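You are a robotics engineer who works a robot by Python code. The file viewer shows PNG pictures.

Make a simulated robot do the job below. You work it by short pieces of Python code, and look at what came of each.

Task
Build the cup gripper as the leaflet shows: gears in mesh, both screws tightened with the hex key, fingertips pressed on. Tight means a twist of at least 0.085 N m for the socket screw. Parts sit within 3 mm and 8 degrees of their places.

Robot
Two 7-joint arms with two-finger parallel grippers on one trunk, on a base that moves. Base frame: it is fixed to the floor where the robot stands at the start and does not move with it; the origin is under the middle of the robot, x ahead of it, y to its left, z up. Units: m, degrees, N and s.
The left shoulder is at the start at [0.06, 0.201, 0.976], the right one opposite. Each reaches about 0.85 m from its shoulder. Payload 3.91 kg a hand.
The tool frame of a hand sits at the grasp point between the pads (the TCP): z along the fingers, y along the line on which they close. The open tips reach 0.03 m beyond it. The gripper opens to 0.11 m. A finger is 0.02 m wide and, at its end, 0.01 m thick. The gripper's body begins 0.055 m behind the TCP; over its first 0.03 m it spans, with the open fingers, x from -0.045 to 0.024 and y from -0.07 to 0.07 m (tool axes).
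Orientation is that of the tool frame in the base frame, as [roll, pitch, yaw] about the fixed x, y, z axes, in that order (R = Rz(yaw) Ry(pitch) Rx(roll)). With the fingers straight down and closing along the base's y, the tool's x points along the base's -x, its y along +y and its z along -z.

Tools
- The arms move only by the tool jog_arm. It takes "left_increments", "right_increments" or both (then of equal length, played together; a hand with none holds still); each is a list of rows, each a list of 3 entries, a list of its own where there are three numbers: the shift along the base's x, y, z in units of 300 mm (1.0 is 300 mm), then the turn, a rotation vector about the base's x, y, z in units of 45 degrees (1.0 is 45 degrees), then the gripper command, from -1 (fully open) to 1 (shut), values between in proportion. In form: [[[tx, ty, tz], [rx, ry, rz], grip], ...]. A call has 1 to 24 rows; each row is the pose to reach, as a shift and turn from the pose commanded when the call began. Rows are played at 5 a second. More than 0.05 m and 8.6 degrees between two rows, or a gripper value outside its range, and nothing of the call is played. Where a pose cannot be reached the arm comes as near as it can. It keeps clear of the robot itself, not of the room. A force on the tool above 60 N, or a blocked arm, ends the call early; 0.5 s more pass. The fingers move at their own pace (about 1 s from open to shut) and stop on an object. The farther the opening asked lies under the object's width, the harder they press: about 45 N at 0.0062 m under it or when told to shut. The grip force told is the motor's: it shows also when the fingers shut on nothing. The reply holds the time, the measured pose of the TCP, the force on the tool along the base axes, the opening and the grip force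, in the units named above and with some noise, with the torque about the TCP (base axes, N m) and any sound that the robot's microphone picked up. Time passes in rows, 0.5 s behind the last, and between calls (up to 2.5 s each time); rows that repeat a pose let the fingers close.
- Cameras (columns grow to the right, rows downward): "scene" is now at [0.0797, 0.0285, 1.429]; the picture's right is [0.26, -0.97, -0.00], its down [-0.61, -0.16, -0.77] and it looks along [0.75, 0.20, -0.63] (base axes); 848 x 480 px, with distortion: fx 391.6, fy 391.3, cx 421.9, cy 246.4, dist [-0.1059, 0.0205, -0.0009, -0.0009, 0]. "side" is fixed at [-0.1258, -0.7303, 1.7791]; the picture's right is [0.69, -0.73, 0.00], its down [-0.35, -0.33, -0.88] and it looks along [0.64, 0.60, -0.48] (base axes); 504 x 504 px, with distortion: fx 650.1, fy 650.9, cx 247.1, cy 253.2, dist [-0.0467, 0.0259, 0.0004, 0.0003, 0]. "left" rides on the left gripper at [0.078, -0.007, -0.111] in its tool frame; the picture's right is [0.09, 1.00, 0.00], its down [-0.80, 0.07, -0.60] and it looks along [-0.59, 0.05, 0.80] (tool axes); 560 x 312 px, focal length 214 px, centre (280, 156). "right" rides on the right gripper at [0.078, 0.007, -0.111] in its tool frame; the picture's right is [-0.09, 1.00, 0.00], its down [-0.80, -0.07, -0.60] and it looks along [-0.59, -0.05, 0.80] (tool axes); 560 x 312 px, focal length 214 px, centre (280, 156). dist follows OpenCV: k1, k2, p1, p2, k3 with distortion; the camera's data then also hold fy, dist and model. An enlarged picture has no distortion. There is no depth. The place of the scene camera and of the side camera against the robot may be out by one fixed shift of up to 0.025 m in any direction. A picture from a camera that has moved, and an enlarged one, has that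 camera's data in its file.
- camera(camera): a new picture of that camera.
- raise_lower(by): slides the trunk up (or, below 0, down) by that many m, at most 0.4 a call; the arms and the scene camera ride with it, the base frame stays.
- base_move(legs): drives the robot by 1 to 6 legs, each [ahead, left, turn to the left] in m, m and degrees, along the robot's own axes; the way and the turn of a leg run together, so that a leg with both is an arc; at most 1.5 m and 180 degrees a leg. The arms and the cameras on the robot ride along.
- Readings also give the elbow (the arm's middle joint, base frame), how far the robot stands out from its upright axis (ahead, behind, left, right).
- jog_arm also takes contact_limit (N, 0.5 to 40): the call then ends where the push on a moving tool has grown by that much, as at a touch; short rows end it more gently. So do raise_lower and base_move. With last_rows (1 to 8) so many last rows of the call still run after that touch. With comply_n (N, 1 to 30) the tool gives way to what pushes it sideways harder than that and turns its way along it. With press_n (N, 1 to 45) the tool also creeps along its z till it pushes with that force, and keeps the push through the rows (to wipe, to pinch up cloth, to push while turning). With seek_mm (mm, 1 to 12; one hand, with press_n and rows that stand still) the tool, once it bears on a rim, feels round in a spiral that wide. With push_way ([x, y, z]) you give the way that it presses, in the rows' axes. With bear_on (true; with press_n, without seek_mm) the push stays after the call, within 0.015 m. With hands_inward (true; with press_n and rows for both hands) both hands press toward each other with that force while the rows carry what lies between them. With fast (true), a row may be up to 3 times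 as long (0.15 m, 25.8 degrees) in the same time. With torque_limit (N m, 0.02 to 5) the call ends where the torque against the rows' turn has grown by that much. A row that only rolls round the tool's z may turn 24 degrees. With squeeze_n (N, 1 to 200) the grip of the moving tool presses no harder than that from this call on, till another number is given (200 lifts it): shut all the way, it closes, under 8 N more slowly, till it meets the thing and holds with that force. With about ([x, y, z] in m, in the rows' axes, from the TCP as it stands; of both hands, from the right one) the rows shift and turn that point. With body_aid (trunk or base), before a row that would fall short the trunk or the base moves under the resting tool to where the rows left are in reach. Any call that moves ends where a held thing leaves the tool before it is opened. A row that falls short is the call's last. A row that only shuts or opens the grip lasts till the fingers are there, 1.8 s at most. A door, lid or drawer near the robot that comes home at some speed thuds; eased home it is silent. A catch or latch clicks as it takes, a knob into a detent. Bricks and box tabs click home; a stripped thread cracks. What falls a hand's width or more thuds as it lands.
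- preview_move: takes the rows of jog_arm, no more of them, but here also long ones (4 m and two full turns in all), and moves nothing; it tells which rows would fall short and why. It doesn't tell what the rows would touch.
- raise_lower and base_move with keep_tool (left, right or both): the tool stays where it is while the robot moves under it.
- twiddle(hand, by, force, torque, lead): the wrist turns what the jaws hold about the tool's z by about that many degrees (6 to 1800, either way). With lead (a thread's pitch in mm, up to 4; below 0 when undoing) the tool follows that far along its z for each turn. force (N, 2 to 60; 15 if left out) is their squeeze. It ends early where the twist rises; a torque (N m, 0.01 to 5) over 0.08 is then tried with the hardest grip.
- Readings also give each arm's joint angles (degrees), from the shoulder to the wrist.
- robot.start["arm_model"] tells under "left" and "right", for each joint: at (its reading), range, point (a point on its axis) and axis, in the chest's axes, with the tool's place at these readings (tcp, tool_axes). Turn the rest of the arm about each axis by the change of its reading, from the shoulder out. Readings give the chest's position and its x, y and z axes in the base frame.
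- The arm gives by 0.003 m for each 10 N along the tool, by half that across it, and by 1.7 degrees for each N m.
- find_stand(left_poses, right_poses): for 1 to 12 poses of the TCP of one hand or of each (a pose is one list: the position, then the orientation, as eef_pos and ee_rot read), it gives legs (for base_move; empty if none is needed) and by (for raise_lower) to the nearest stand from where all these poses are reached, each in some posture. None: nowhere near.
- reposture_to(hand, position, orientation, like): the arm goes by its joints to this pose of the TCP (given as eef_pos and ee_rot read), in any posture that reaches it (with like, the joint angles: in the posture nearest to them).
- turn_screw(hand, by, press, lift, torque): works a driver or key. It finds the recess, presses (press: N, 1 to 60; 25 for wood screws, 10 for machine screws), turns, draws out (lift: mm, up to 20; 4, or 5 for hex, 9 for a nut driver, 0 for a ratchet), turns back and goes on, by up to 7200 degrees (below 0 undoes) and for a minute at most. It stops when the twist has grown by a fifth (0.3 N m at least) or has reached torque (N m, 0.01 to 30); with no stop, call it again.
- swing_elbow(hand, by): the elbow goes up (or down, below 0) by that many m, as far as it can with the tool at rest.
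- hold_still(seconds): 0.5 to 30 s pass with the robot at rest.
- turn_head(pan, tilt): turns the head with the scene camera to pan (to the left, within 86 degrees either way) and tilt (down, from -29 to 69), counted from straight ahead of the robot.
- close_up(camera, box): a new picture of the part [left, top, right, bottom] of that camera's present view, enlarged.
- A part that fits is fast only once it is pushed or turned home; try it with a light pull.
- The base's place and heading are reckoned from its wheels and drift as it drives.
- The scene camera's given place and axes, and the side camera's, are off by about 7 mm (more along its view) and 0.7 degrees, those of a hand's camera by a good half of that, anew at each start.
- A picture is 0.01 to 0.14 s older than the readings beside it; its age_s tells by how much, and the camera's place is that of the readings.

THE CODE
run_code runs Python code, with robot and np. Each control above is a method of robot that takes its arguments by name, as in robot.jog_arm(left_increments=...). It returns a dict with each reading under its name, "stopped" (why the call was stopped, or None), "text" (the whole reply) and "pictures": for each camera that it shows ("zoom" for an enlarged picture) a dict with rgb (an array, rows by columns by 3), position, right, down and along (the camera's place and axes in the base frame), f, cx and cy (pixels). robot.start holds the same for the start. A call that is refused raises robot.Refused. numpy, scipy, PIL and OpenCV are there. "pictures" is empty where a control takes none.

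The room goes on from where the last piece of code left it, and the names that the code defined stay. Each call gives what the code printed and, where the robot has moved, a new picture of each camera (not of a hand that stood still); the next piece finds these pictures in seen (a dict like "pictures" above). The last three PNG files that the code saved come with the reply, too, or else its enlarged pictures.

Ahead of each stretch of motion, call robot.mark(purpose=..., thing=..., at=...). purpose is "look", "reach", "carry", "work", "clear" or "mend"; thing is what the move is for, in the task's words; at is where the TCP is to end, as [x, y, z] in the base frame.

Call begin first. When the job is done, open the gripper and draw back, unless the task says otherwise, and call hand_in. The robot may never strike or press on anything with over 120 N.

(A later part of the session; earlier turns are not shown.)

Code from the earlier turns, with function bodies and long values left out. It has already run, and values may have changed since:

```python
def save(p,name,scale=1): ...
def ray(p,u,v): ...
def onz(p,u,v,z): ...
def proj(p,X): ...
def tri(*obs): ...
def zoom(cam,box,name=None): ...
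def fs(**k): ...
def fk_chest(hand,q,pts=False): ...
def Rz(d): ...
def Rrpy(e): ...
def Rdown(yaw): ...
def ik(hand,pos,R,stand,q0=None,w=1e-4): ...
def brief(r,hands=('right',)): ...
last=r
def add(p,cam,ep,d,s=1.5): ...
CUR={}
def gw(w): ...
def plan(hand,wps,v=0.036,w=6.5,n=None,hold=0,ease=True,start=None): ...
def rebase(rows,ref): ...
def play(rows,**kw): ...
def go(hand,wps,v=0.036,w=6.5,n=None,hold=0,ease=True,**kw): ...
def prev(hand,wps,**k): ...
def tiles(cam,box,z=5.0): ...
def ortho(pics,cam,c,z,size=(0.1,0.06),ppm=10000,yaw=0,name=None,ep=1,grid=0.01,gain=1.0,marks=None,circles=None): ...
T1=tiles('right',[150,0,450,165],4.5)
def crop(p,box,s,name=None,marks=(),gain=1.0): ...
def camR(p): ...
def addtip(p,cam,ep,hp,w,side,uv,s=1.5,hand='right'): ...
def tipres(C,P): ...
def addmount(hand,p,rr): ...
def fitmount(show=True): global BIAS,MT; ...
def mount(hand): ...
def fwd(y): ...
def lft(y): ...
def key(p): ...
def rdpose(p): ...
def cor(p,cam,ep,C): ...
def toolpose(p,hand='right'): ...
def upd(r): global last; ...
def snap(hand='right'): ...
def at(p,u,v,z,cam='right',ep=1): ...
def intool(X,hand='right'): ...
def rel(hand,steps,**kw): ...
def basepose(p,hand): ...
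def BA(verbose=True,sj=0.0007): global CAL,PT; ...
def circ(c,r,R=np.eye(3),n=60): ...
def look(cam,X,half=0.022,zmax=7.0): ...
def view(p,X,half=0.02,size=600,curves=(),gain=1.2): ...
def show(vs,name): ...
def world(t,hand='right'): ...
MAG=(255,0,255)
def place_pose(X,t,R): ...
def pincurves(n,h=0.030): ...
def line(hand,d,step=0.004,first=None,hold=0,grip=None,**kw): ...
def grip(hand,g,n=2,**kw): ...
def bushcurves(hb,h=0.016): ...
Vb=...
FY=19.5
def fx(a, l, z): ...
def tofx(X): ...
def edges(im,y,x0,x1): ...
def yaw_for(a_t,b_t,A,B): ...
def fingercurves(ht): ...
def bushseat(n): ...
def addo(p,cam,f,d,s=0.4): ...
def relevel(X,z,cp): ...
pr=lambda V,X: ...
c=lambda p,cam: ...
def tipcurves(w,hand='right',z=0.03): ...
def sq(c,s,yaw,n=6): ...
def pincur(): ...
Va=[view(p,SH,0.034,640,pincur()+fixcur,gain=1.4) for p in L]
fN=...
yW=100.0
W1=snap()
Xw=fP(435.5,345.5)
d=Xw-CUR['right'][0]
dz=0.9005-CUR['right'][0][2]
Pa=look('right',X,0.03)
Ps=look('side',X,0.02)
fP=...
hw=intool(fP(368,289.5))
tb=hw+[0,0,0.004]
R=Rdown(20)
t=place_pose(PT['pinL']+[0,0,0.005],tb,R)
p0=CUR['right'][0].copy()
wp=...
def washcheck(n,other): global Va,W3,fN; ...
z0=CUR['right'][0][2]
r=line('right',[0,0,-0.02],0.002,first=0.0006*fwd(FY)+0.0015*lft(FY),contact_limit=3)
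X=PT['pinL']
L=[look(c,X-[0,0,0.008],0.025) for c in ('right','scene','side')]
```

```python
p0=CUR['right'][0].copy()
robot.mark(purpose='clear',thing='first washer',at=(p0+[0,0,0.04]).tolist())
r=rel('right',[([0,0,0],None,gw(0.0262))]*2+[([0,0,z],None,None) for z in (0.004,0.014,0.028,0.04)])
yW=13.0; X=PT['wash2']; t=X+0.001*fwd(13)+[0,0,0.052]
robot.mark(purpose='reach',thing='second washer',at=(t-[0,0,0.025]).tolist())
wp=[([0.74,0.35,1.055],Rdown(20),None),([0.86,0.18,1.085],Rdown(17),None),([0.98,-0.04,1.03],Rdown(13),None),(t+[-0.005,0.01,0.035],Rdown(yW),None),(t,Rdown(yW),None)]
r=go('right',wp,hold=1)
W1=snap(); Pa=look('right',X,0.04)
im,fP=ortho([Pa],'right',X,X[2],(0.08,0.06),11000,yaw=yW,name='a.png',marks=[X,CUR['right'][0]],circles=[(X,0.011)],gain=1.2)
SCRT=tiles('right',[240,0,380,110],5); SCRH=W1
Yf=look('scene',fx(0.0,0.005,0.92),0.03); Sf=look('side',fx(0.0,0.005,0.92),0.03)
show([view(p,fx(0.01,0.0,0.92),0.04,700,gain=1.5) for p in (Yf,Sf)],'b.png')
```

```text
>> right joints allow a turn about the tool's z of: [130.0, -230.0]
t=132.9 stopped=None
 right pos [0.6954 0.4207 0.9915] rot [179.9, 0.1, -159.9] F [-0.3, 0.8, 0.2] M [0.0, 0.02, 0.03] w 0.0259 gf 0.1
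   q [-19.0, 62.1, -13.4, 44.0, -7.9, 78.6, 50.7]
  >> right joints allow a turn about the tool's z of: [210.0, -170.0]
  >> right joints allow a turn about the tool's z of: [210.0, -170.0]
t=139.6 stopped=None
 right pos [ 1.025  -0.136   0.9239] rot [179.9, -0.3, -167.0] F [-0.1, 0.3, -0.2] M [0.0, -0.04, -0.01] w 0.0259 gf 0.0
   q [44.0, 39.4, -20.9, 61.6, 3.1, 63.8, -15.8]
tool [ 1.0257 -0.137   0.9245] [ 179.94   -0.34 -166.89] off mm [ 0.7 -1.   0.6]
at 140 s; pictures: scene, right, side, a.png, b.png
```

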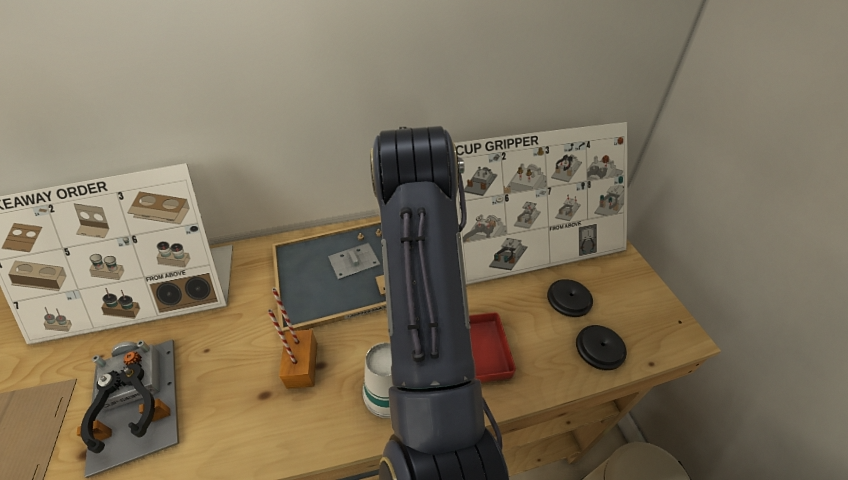

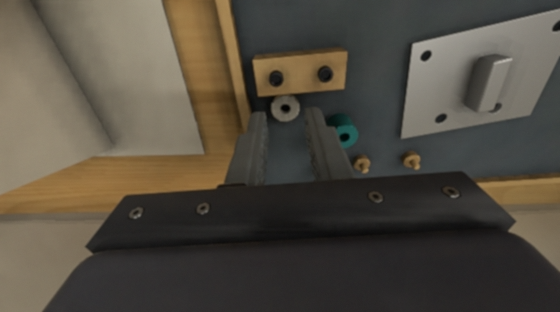

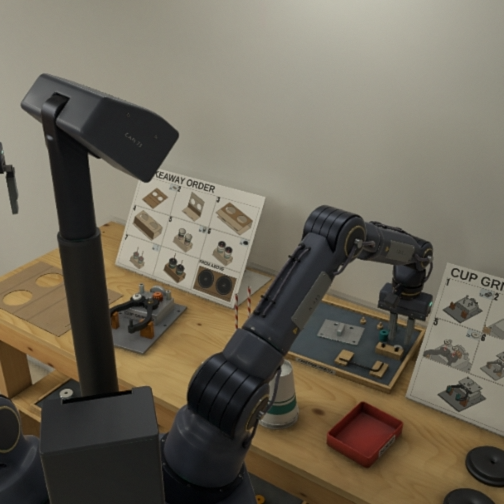

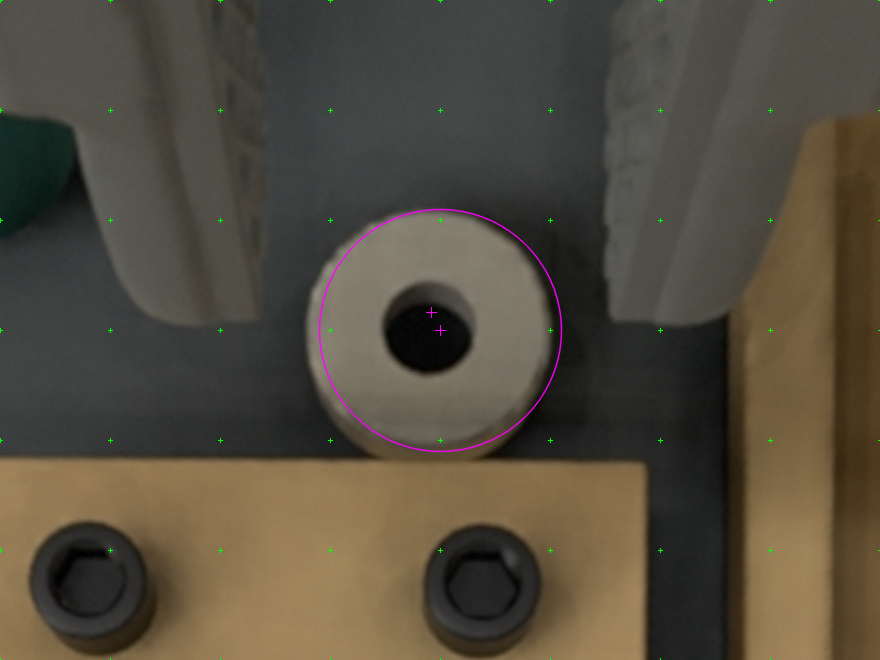

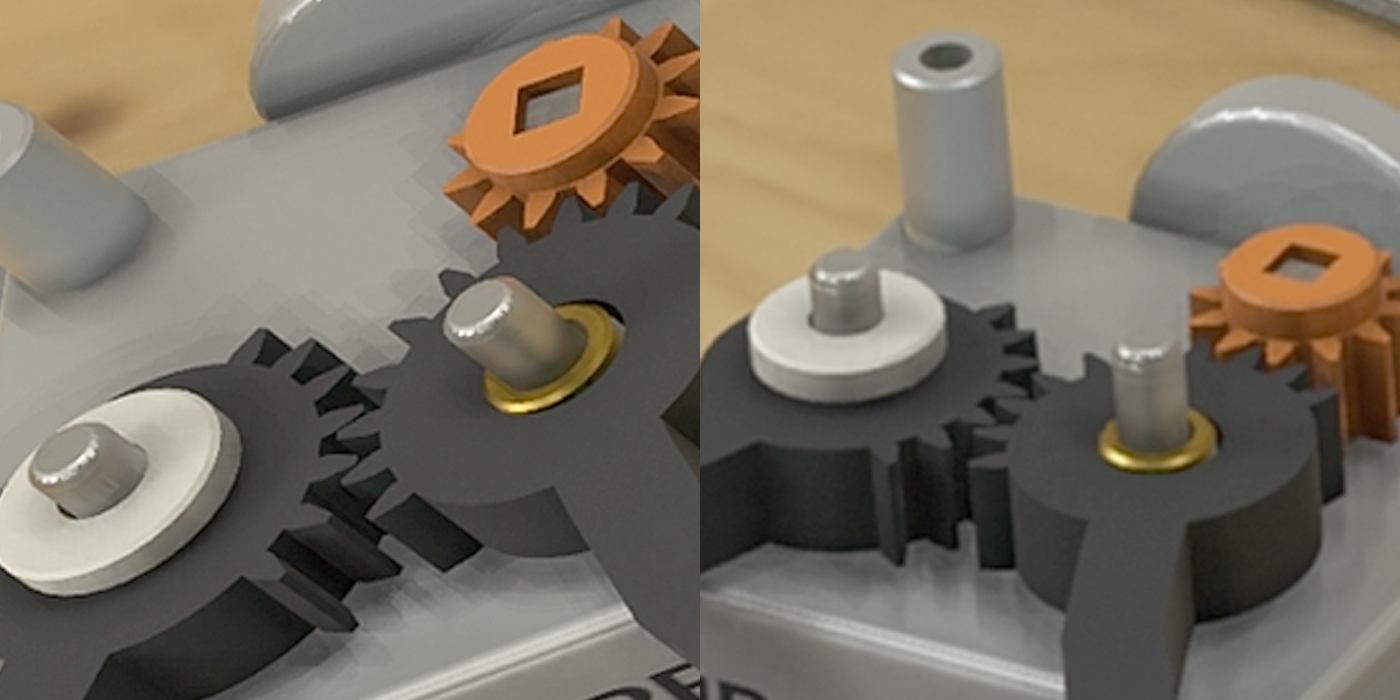

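```python
addo(Pa,'right',fP,dict(wash2=(429,327),scr1=(88,580),scr2=(483,584)),2)
Xw=fP(429,327); d=Xw-CUR['right'][0]; d[2]=0
dz=0.9003-CUR['right'][0][2]
r=line('right',[0,0,dz],0.004,first=d,contact_limit=3,hold=1)
if r['stopped']: print('stopped')
if CUR['right'][0][2]<0.902:
    r=grip('right',1,squeeze_n=20)
W2=snap(); Pa=look('right',X,0.03)
im,fP=ortho([Pa],'right',X,0.874,(0.06,0.05),12000,yaw=yW,name='a.png',marks=[X,CUR['right'][0]],circles=[(Xw,0.011)],gain=1.2)
```

```text
>> right joints allow a turn about the tool's z of: [210.0, -170.0]
t=141.6 stopped=None
 right pos [ 1.0224 -0.1379  0.9005] rot [179.9, -0.3, -167.0] F [0.0, 0.1, -0.2] M [0.0, 0.04, -0.02] w 0.0259 gf 0.0
   q [44.7, 41.1, -20.6, 63.1, 3.5, 60.6, -16.1]
  >> right joints allow a turn about the tool's z of: [210.0, -170.0]
t=143.2 stopped=None
 right pos [ 1.0226 -0.1374  0.901 ] rot [180.0, -0.3, -167.0] F [0.0, -0.7, 0.7] M [0.02, -0.02, 0.01] w 0.0207 gf 17.3
   q [44.6, 41.1, -20.7, 63.0, 3.5, 60.6, -16.0]
tool [ 1.023 -0.138  0.901] [ 179.97   -0.38 -166.97] off mm [ 0.4 -0.6 -0. ]
at 143 s; pictures: scene, right, side, a.png
```

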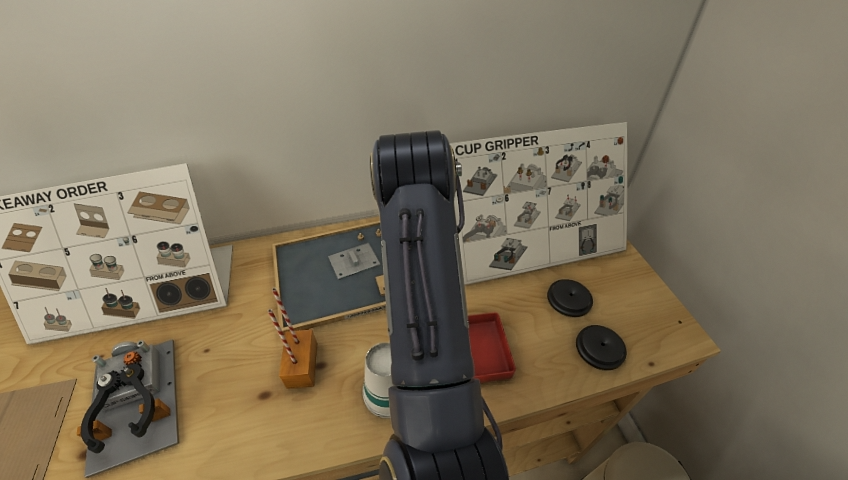

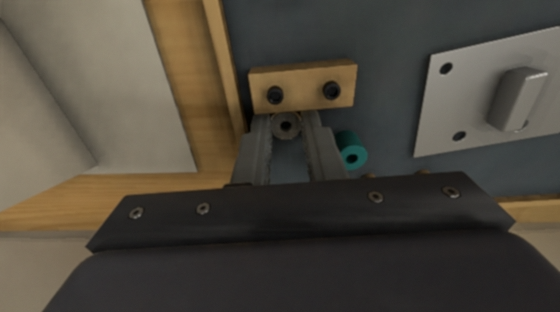

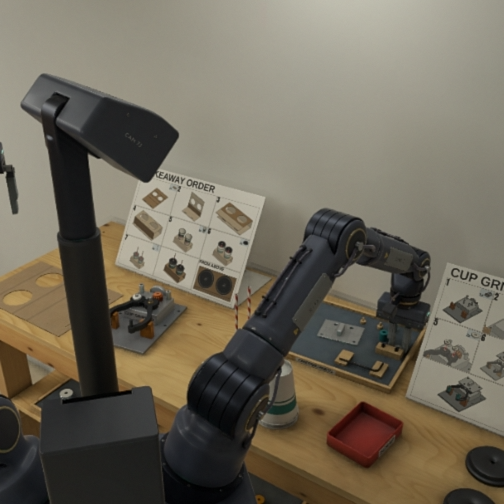

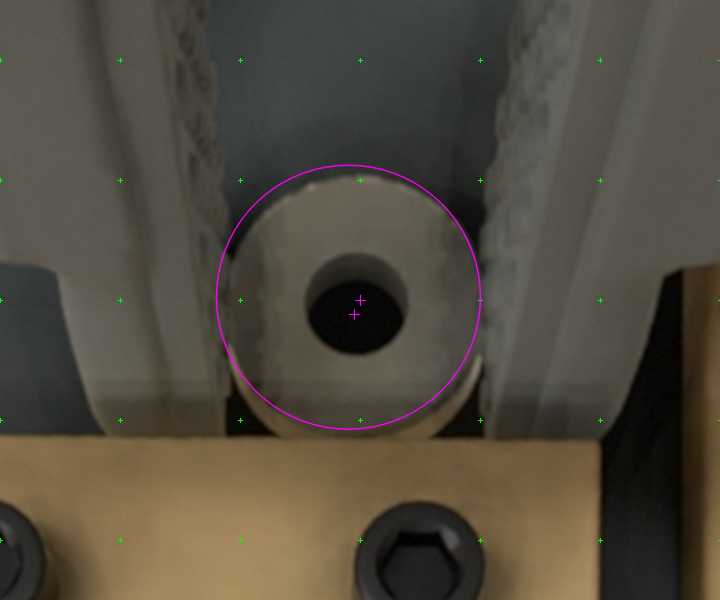

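```python
hw=intool(fP(356.5,303)); print(hw); tb=hw+[0,0,0.0043]
R=Rdown(20); t=place_pose(PT['pinR']+[0,0,0.005],tb,R); p0=CUR['right'][0].copy()
robot.mark(purpose='carry',thing='second washer onto the right pin',at=(t-[0,0,0.017]).tolist())
wp=[(p0+[0.0,0.0005,0.04],None,None),([0.98,-0.04,1.03],Rdown(14),None),([0.86,0.18,1.085],Rdown(17),None),([0.75,0.33,1.05],R,None),(t+[0.002,-0.003,0.03],R,None),(t,R,None)]
r=go('right',wp,hold=1)
washcheck('pinR','pinL')
```

```text
[-0.0011 -0.0002  0.027 ]
  >> right joints allow a turn about the tool's z of: [140.0, -240.0]
  >> right joints allow a turn about the tool's z of: [140.0, -240.0]
t=150.1 stopped=None
 right pos [0.7084 0.3807 0.967 ] rot [179.8, 0.4, -159.9] F [0.7, -0.7, -0.7] M [0.03, 0.02, 0.0] w 0.0210 gf 17.5
   q [-17.5, 56.3, -13.8, 58.2, -9.3, 69.5, 49.6]
tool [0.7082 0.3805 0.9675] [ 179.87    0.44 -159.87] off mm [-0.2 -0.2  0.5]
err mm (fwd,left,up) [ 1.1648 -1.2071  4.4239]
at 150 s; pictures: scene, right, side, a.png, b.png
```

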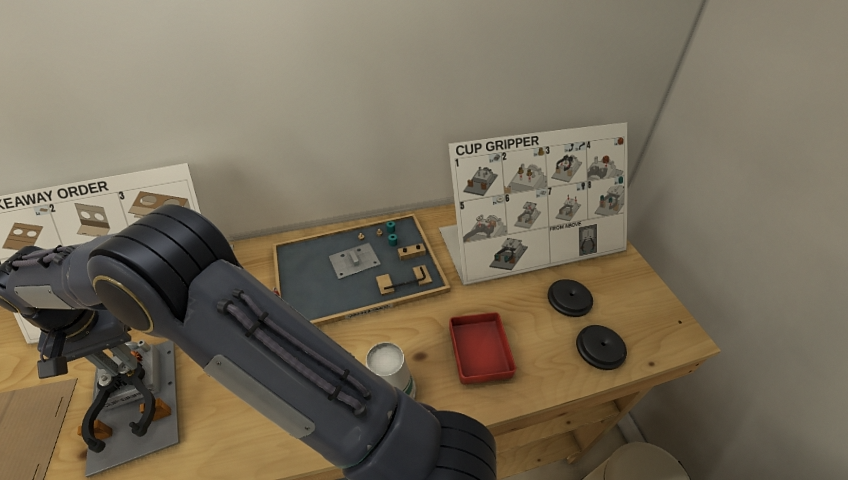

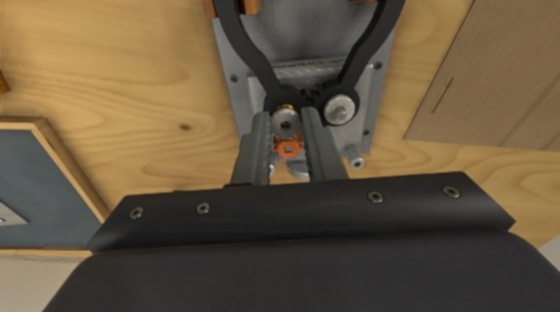

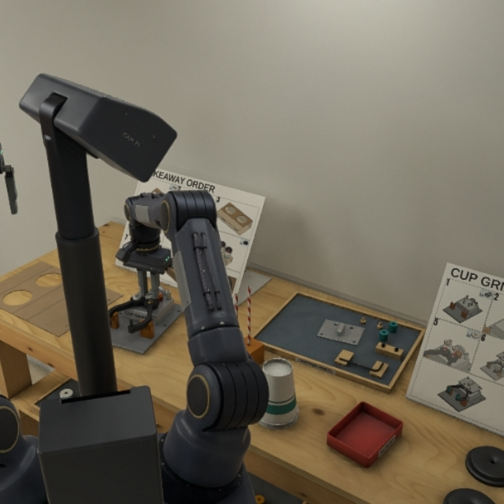

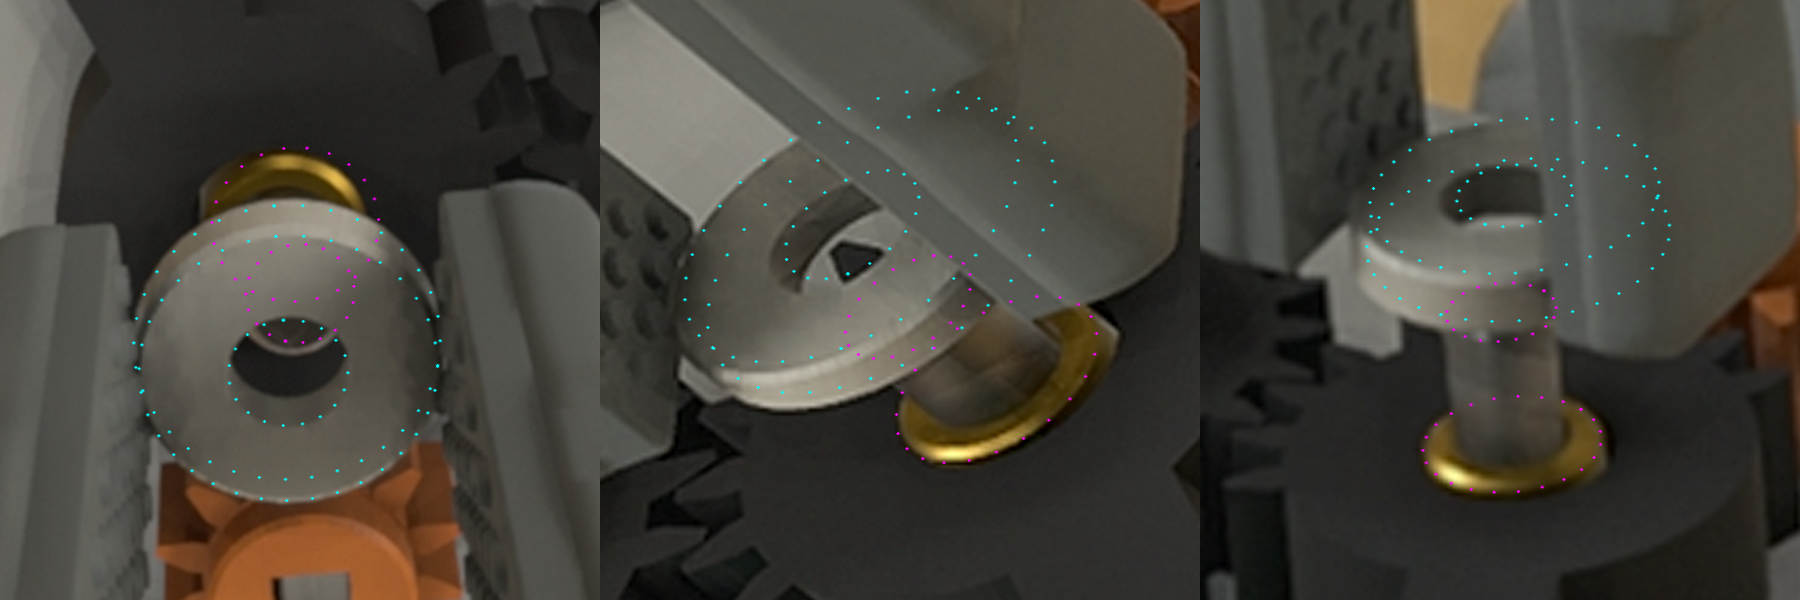

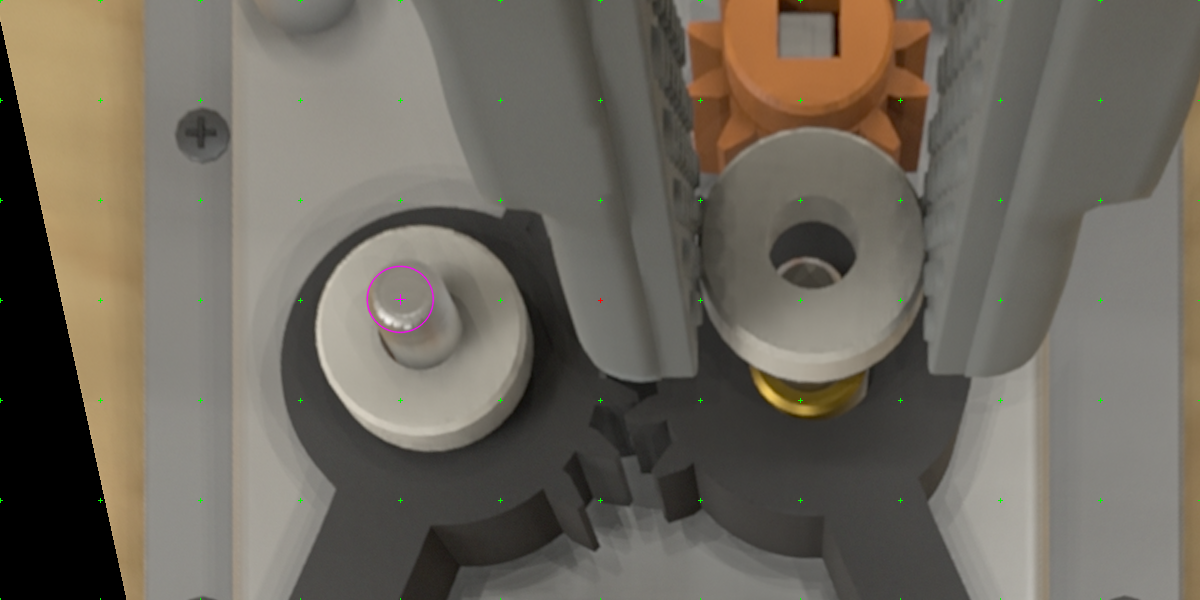

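```python
z0=CUR['right'][0][2]
r=line('right',[0,0,-0.02],0.002,first=-0.0003*fwd(FY)+0.0004*lft(FY),contact_limit=3)
print('went down mm',(z0-CUR['right'][0][2])*1000)
W4=snap(); X=PT['pinR']; L=[look(c,X-[0,0,0.008],0.025) for c in ('right','scene','side')]
show([view(p,X-[0,0,0.008],0.022,500,gain=1.3) for p in L],'a.png')
cc=(PT['hBL']+PT['hBR']+PT['hFL']+PT['hFR'])/4
d1=PT['hBL']-PT['hBR']; d2=PT['hFL']-PT['hFR']; print(np.linalg.norm(d1),np.linalg.norm(d2),np.degrees(np.arctan2(d1[1],d1[0]))-90,np.degrees(np.arctan2(d2[1],d2[0]))-90,np.linalg.norm((PT['hBL']+PT['hBR']-PT['hFL']-PT['hFR'])/2))
yC=np.degrees(np.arctan2(d2[1],d2[0]))-90
Yc=look('scene',cc,0.04); Sc=look('side',cc,0.04)
imC,fC=ortho(Yc,'scene',cc,0.8724,(0.11,0.10),8000,yaw=yC,name='b.png',marks=[PT[n] for n in('hBL','hBR','hFL','hFR')])
imC2,fC2=ortho(T1,'right',cc,0.8724,(0.11,0.10),8000,yaw=yC,name='c.png',marks=[PT[n] for n in('hBL','hBR','hFL','hFR')])
```

```text
>> right joints allow a turn about the tool's z of: [140.0, -240.0] | stopped in row 9 (right hand): the force on the tool changed by as much as was asked; the commanded pose now lies on the row's line, as far along as the tool got
t=152.5 stopped=stopped in row 9 (right hand): the force on the tool changed by as much as was asked; the commanded pose now lies on the row's line, as far along as the tool got
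 right pos [0.7069 0.3819 0.9524] rot [179.9, 0.3, -159.9] F [0.5, -0.4, 0.6] M [0.04, 0.02, 0.0] w 0.0206 gf 17.3
   q [-17.1, 57.4, -13.8, 59.0, -9.2, 67.5, 49.7]
went down mm 14.599999999999946
tool [0.7072 0.3814 0.9518] [ 179.94    0.46 -159.91] off mm [ 0.3 -0.5 -0.6]
0.04007937012919245 0.08011208307267073 20.647539597939954 20.52623654596907 0.05294677228688016
at 153 s; pictures: scene, right, side, a.png, b.png, c.png
```

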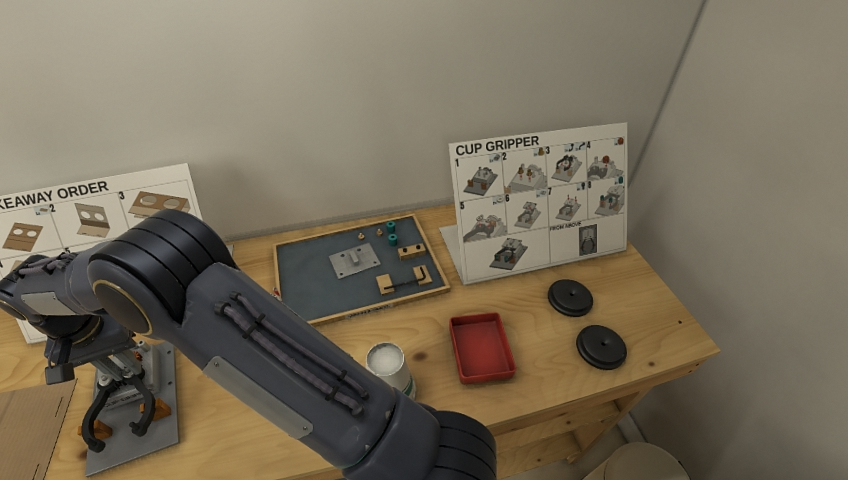

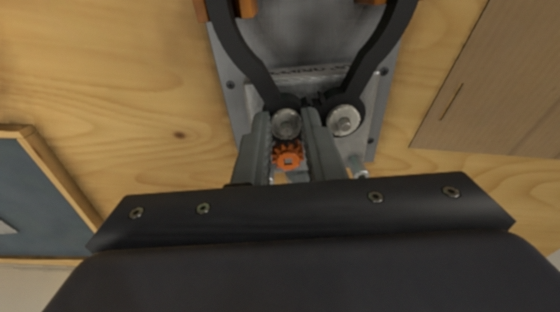

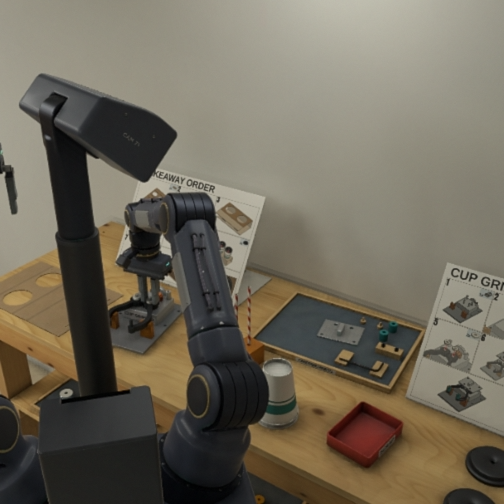

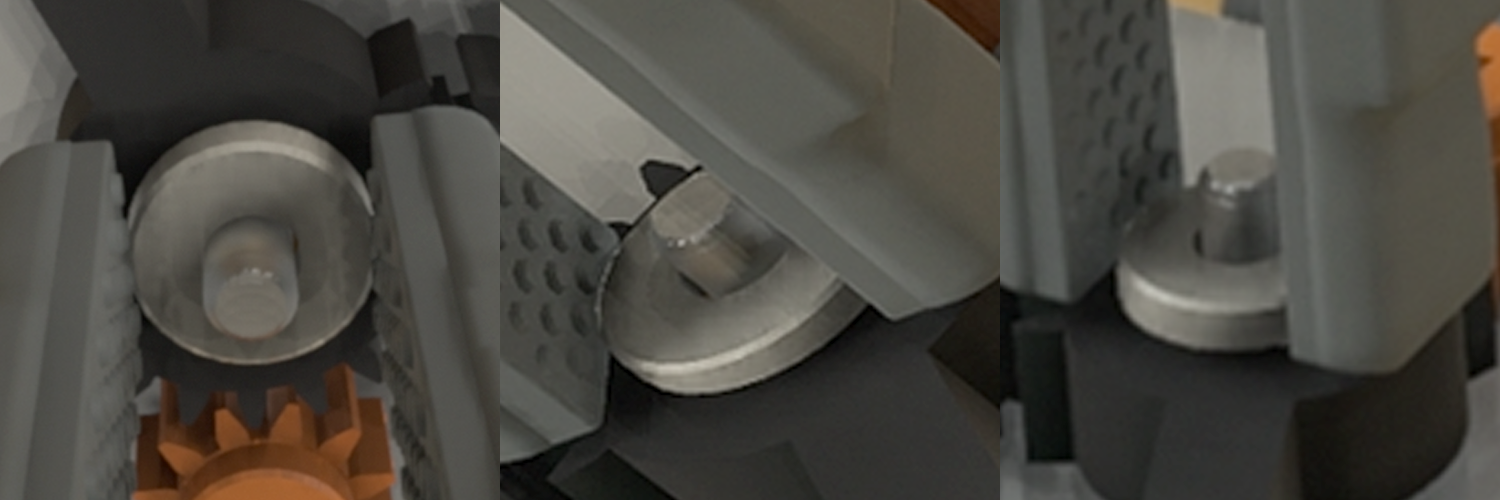

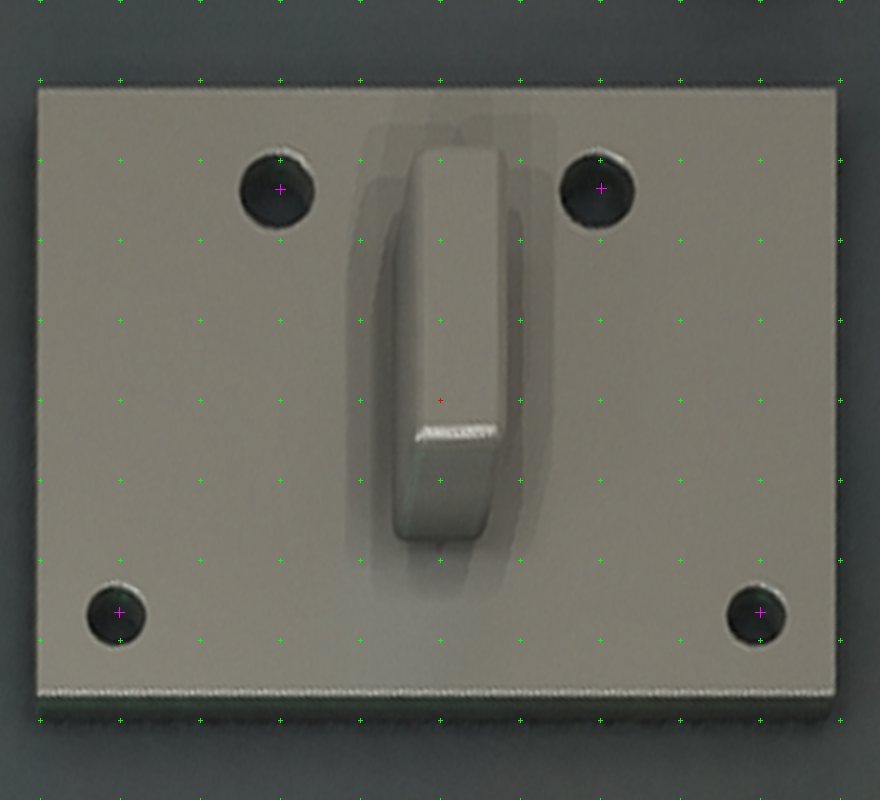

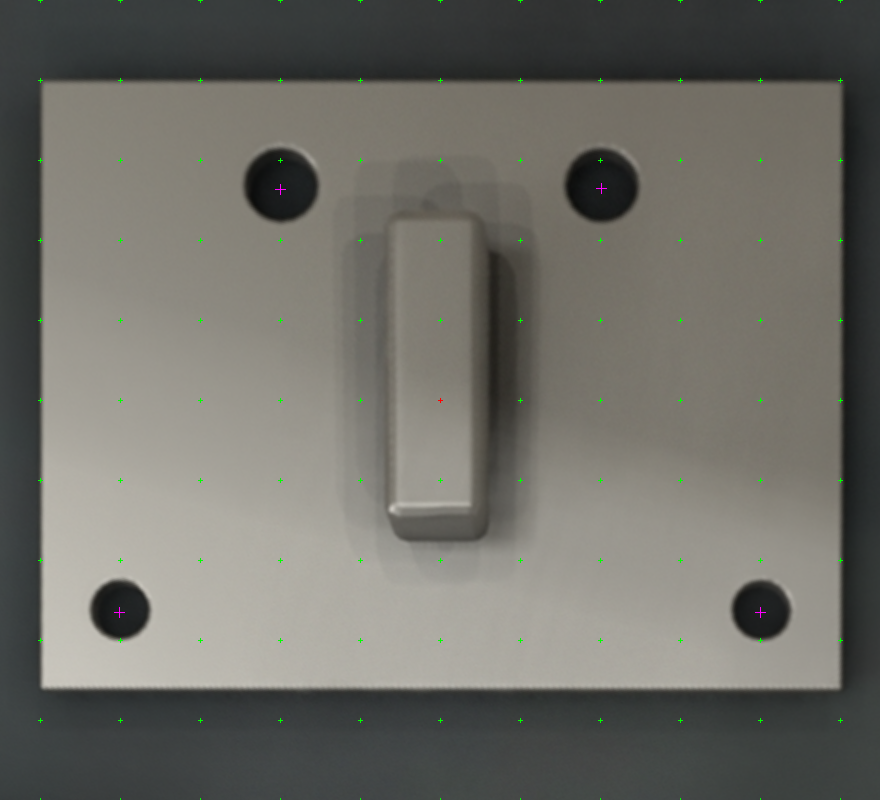

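```python
p0=CUR['right'][0].copy()
robot.mark(purpose='clear',thing='second washer',at=(p0+[0,0,0.04]).tolist())
r=rel('right',[([0,0,0],None,gw(0.0258))]*2+[([0,0,z],None,None) for z in (0.004,0.014,0.028,0.04)])
t=cc+[0,0,0.054]
robot.mark(purpose='reach',thing='cover plate',at=(t-[0,0,0.022]).tolist())
wp=[([0.75,0.33,1.05],Rdown(20),None),([0.86,0.18,1.085],Rdown(20),None),([0.955,0.04,1.01],Rdown(yC),None),(t+[-0.003,0.004,0.025],Rdown(yC),None),(t,Rdown(yC),None)]
r=go('right',wp,hold=1)
C1=snap(); TN=tiles('right',[170,40,400,170],4.5)
im,fC=ortho(TN,'right',cc,0.8724,(0.11,0.10),8000,yaw=yC,name='a.png',marks=[PT[n] for n in('hBL','hBR','hFL','hFR')]+[CUR['right'][0]])
Yf=look('scene',fx(0.02,0.0,0.92),0.05); Sf=look('side',fx(0.02,0.0,0.92),0.055)
show([view(p,fx(0.02,0.0,0.92),0.056,800,gain=1.5) for p in (Yf,Sf)],'b.png')
```

```text
>> right joints allow a turn about the tool's z of: [140.0, -240.0]
t=154.9 stopped=None
 right pos [0.707  0.3829 0.9921] rot [-179.9, 0.3, -159.9] F [-1.1, -0.6, 0.2] M [-0.01, -0.01, -0.01] w 0.0257 gf 0.0
   q [-18.3, 55.1, -13.8, 55.9, -9.2, 73.3, 49.5]
  >> right joints allow a turn about the tool's z of: [210.0, -190.0]
t=159.8 stopped=None
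 right pos [ 0.9847 -0.0001  0.926 ] rot [-180.0, 0.1, -159.2] F [-0.1, 0.1, 0.0] M [0.02, -0.03, -0.01] w 0.0257 gf 0.1
   q [28.6, 38.0, -18.7, 70.3, -3.7, 59.3, -4.6]
tool [ 0.9845 -0.0013  0.9261] [ 179.95    0.1  -159.45] off mm [-0.2 -1.2  0.1]
at 160 s; pictures: scene, right, side, a.png, b.png
```

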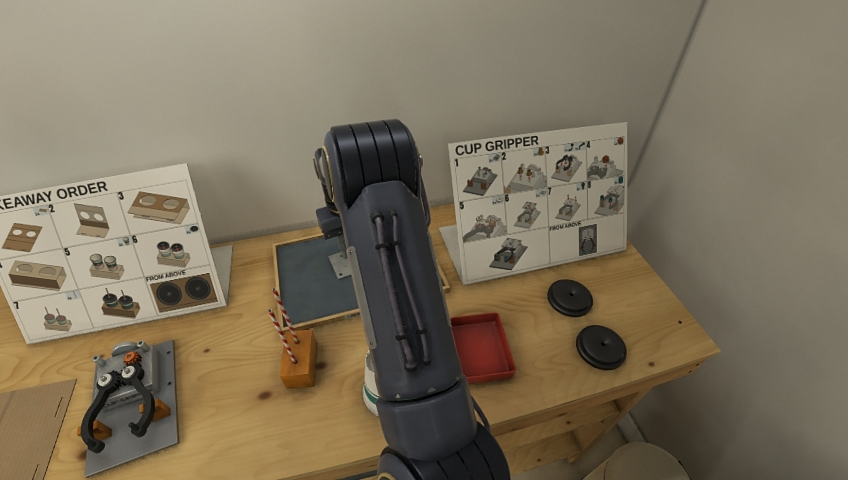

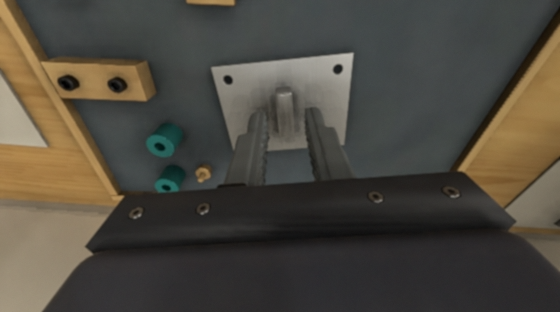

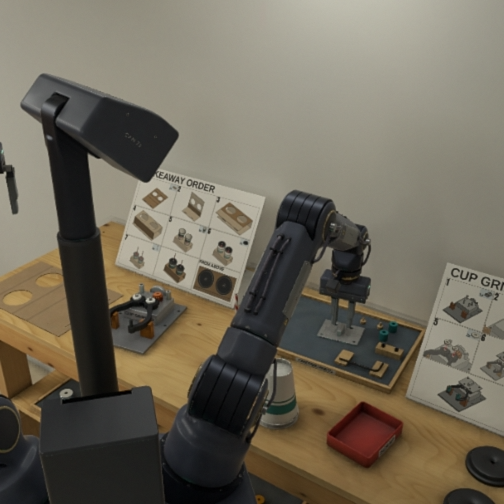

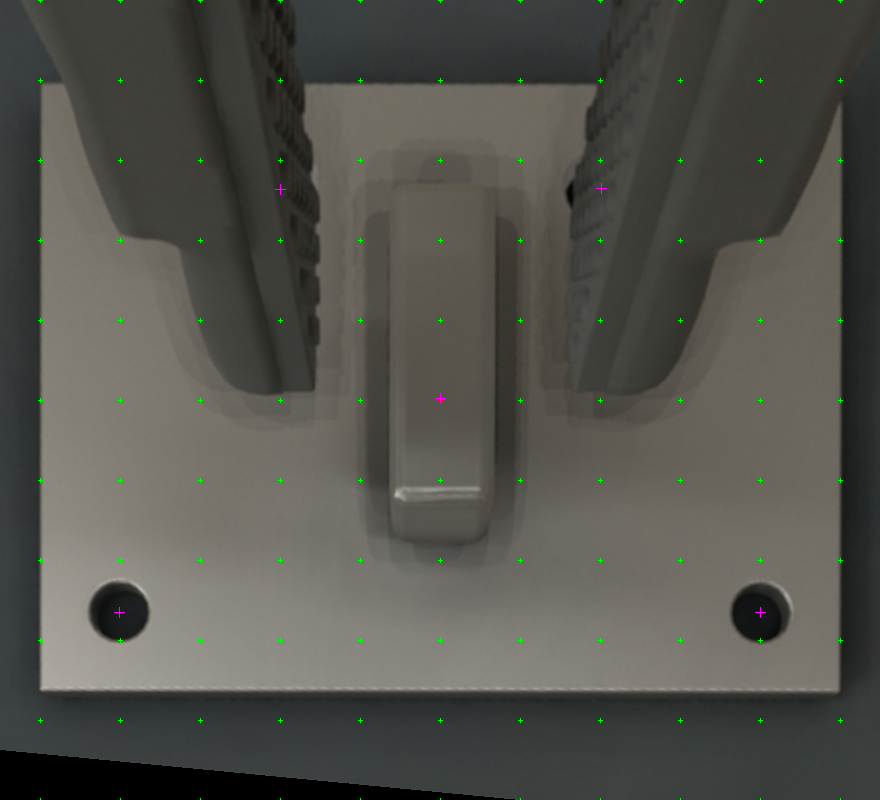

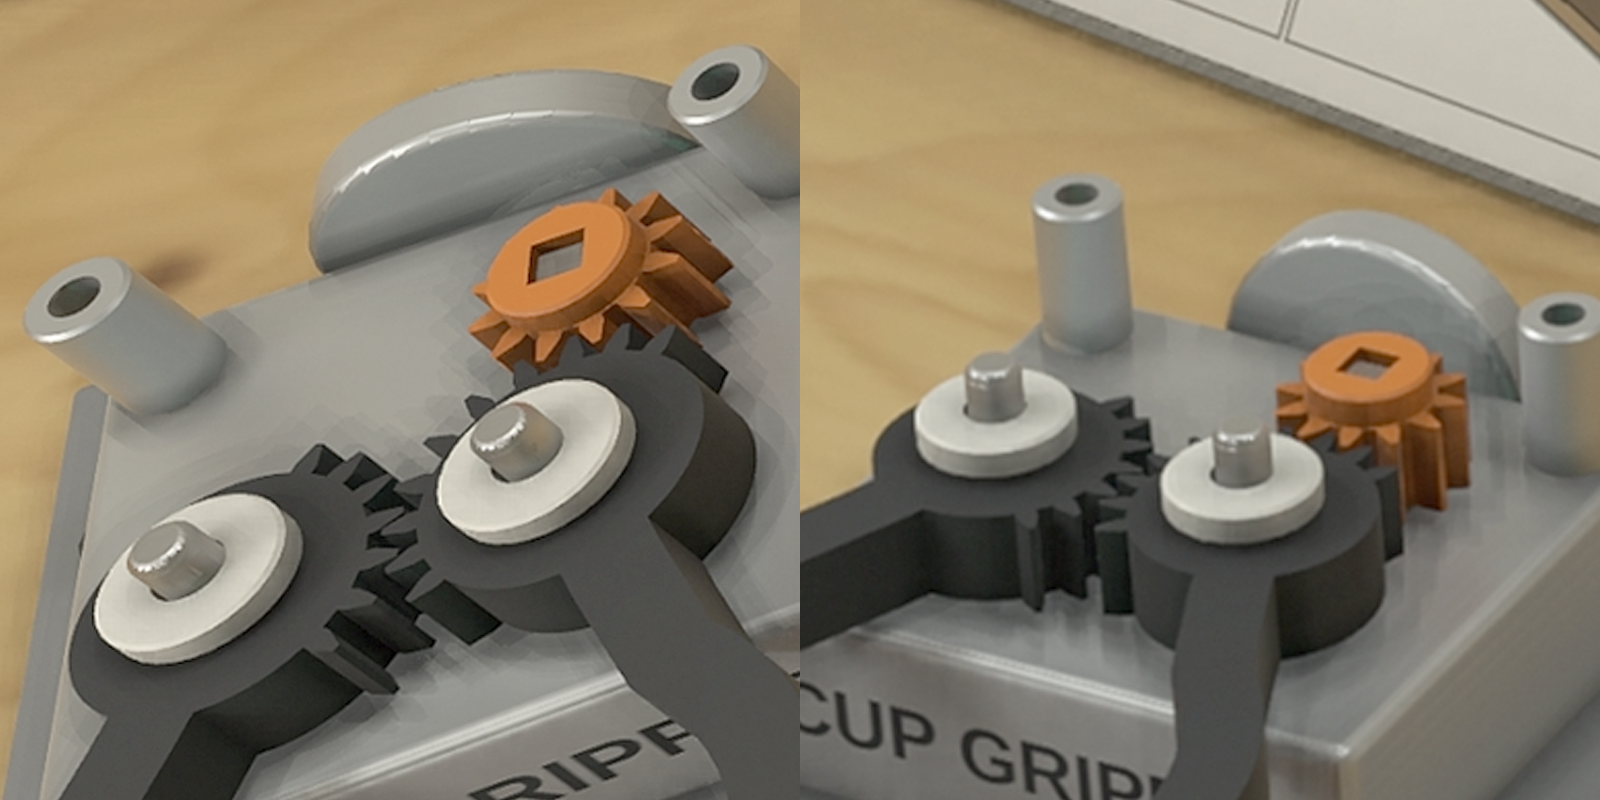

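```python
Vs=[view(p,fx(0.02,0.0,0.92),0.056,800) for p in (Yf,Sf)]
add(Vs[0],'scene',1,dict(postL=(73.5,296),postR=(714.5,81),pinL=(158,545),pinR=(499,426)),2)
add(Vs[1],'side',0,dict(postL=(276,193),postR=(763,315),pinL=(192,363),pinR=(440,430)),2)
addo(C1,'right',fC,dict(hFL=(119,610.5),hFR=(761,612)),0.2)
dz=0.9045-CUR['right'][0][2]
r=line('right',[0,0,dz],0.005,contact_limit=4)
r=grip('right',1,squeeze_n=45)
BA(['pinL','pinR','postL','postR','hFL','hFR'])
C2=snap(); TN=tiles('right',[170,40,400,170],4.5)
im,fC=ortho(TN,'right',cc,0.8724,(0.11,0.10),8000,yaw=yC,name='a.png',marks=[PT[n] for n in('hBL','hBR','hFL','hFR')]+[CUR['right'][0]])
FC=(PT['pinL']+PT['pinR'])/2
for n in ['pinL','pinR','postL','postR']: print(n,tofx(PT[n]))
```

```text
>> right joints allow a turn about the tool's z of: [210.0, -190.0]
t=161.3 stopped=None
 right pos [ 0.9838 -0.0012  0.9033] rot [179.9, 0.1, -159.3] F [-0.2, -0.7, 0.4] M [0.0, 0.01, -0.01] w 0.0257 gf 0.1
   q [29.5, 40.0, -18.5, 70.9, -3.3, 56.6, -4.8]
  >> right joints allow a turn about the tool's z of: [210.0, -190.0]
t=162.5 stopped=None
 right pos [ 0.9842 -0.0004  0.9043] rot [179.9, 0.0, -159.3] F [-0.6, 0.1, 0.4] M [-0.02, -0.06, 0.01] w 0.0107 gf 45.5
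   q [29.6, 40.0, -18.5, 70.9, -3.3, 56.7, -4.8]
rms 0.4 right [-0.0046  0.0026  0.0077  0.     -0.0025  0.0083] [0.0002 0.0007 0.0008 0.0017 0.0013 0.0011] tip [-0.0002  0.0001  0.    ]
pinL [0.6949 0.4194 0.932 ] +- [0.6 0.4 1.1]
pinR [0.7081 0.3817 0.932 ] +- [0.6 0.4 1. ]
postL [0.7382 0.456  0.9254] +- [0.8 0.8 1.2]
postR [0.7649 0.3808 0.9254] +- [0.8 0.7 1.2]
hFL [0.9457 0.0271 0.8725] +- [0.6 0.4 1. ]
hFR [ 0.9737 -0.0479  0.8726] +- [0.6 0.4 1. ]
[[0.1, -0.0, 0.0], [0.4, -0.1, -0.3], [-0.4, -0.3, 0.2], [0.7, -0.1, 0.1], [-0.2, -0.2, 0.2], [0.1, 0.1, 0.1], [-0.7, -0.2, -0.5], [0.1, 0.2, -0.0], [-0.2, 0.2, 0.2], [0.4, 0.1, 0.4], [0.1, -0.0, 0.1], [0.1, -0.4, -0.0], [-0.6, -0.8, -0.3], [0.4, 1.0, 0.3], [-0.2, 0.3, -0.4], [-0.1, 0.2, -0.0]]
tool [ 0.9836 -0.0013  0.9042] [ 179.86   -0.03 -159.38] off mm [-0.6 -0.9 -0.1]
pinL [0.0001 0.02   0.932 ]
pinR [-0.0001 -0.02    0.932 ]
postL [0.0531 0.04   0.9254]
postR [ 0.0532 -0.0397  0.9254]
at 163 s; pictures: scene, right, side, a.png
```

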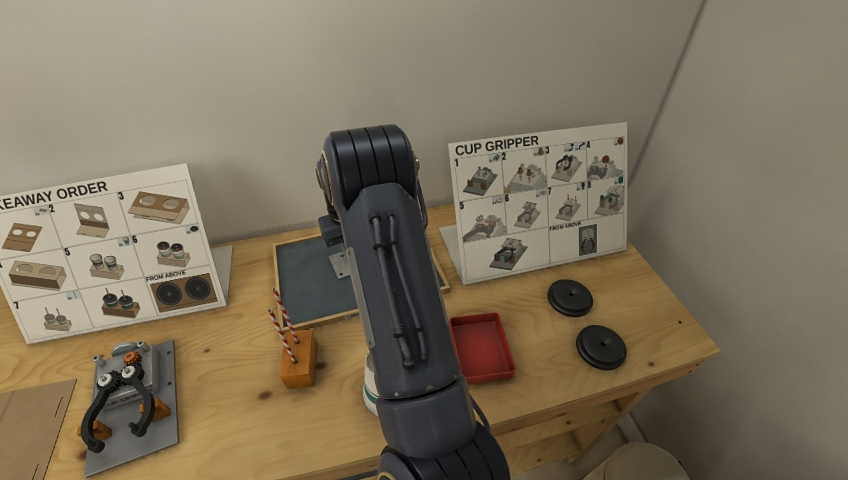

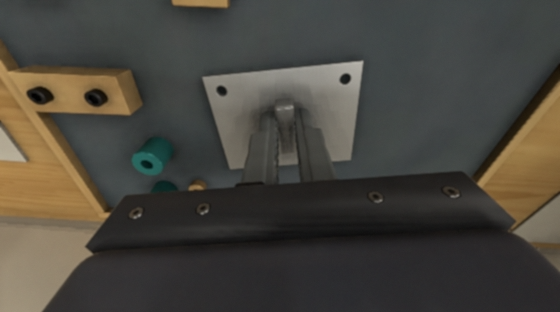

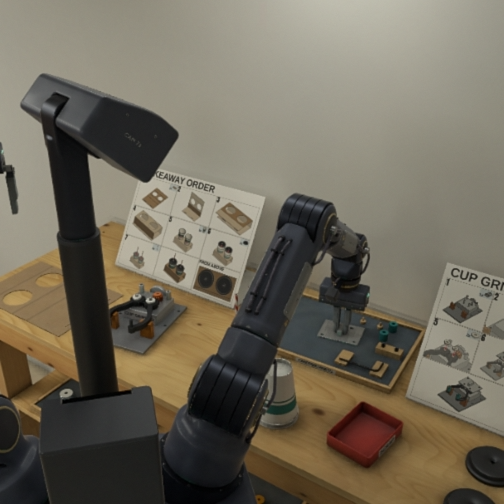

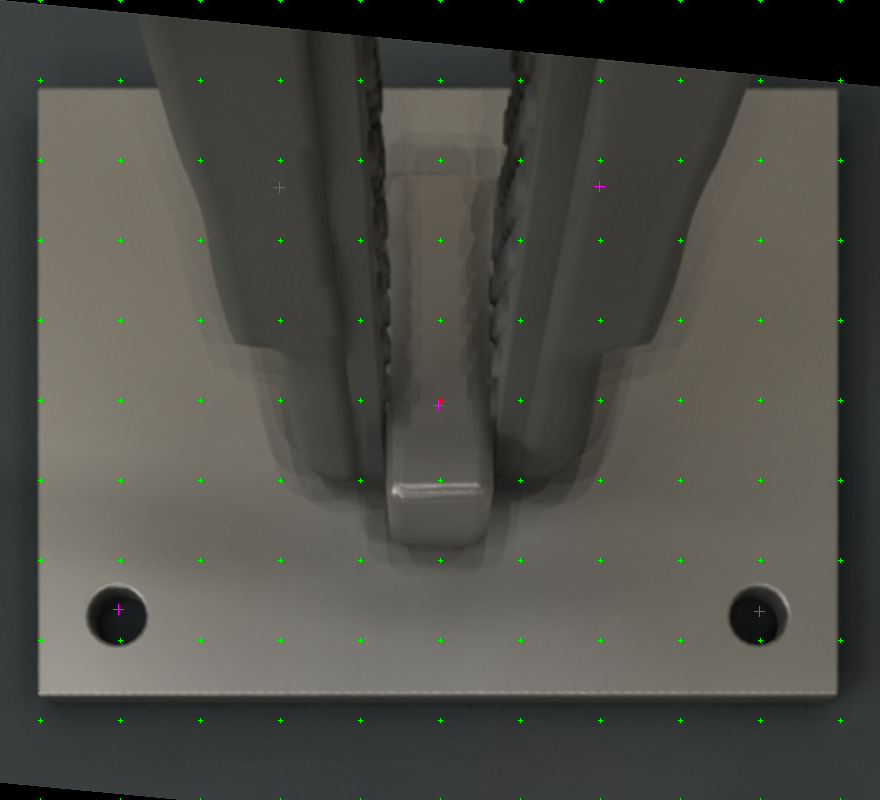

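```python
s1=intool(fC(117,615)); s2=intool(fC(759,615)); print(s1,s2)
ey=(s1-s2)/np.linalg.norm(s1-s2); ez=np.array([0,0,1.]); ex=np.cross(ey,ez); mid=(s1+s2)/2
CV={'postR':mid+0.04*ey,'postL':mid-0.04*ey,'pinR':mid-0.053*ex+0.02*ey,'pinL':mid-0.053*ex-0.02*ey}; print(CV)
yK=yaw_for(CV['postR'],CV['postL'],fx(0.053,-0.04,0),fx(0.053,0.04,0))%360; print(yK)
R=Rdown(yK); tb=(CV['pinR']+CV['pinL'])/2+[0,0,0.003]; t=place_pose(fx(0,0,0.932+0.006),tb,R); p0=CUR['right'][0].copy()
robot.mark(purpose='carry',thing='cover plate onto the pins and posts',at=(t-[0,0,0.012]).tolist())
wp=[(p0+[-0.001,0.001,0.045],Rdown(yC+1),None),([0.94,0.07,1.04],Rdown(55),None),([0.86,0.2,1.105],Rdown(110),None),([0.765,0.35,1.07],Rdown(170),None),(t+[0.003,-0.005,0.04],Rdown(yK-3),None),(t,R,None)]
prev('right',wp,w=7.5)
r=go('right',wp,w=7.5,hold=1)
C3=snap()
def covcheck():
    global Va,Vb,fN,TN
    R=CUR['right'][1]
    for n in CV: print(n,(Rz(-FY)@(world(CV[n])-PT[n]))*1000)
    cur=[circ(world(CV[n]),0.0045 if 'pin' in n else 0.0036,R,20) for n in CV]+[(circ(PT[n]-[0,0,0.001],0.004,n=20),MAG) for n in('pinL','pinR')]+[(circ(PT[n],0.0065,n=24),MAG) for n in('postL','postR')]+[(circ(PT[n]-[0,0,0.0228],0.0065,n=24),MAG) for n in('postL','postR')]+[(circ([PT[n][0],PT[n][1],0.9205],0.011,n=36),MAG) for n in('pinL','pinR')]
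    X=fx(0,0,0.93); L=[look(c,X,0.04) for c in ('scene','side')]
    Va=[view(p,X,0.04,800,cur,gain=1.3) for p in L]; show(Va,'a.png')
    Vb=[view(look('right',PT[n],0.03),PT[n],0.026,700,cur,gain=1.3) for n in('postL','postR')]; show(Vb,'b.png')
covcheck()
```

```text
[0.0261 0.0401 0.0319] [ 0.0262 -0.0402  0.0317]
{'postR': array([0.0261, 0.0399, 0.0319]), 'postL': array([ 0.0262, -0.0401,  0.0317]), 'pinR': array([-0.0268,  0.0199,  0.0319]), 'pinL': array([-0.0268, -0.0201,  0.0318])}
199.58993517600913
37 rows
every row is in reach
  >> right joints allow a turn about the tool's z of: [280.0, -100.0]
  >> right joints allow a turn about the tool's z of: [320.0, -50.0]
t=171.4 stopped=None
 right pos [0.7272 0.4105 0.9723] rot [-180.0, 0.2, 19.2] F [0.0, -0.3, -1.2] M [-0.03, -0.01, -0.03] w 0.0107 gf 45.2
   q [-5.4, 63.0, 14.6, 43.3, -32.8, 81.0, -122.6]
tool [0.7268 0.4108 0.9732] [179.98   0.21  19.3 ] off mm [-0.4  0.3  0.9]
postR [-0.0776  0.9603 15.7531]
postL [ 0.4586  1.2202 15.9004]
pinR [0.33   1.475  9.4107]
pinL [0.3133 1.4978 9.4822]
at 171 s; pictures: scene, right, side, a.png, b.png
```

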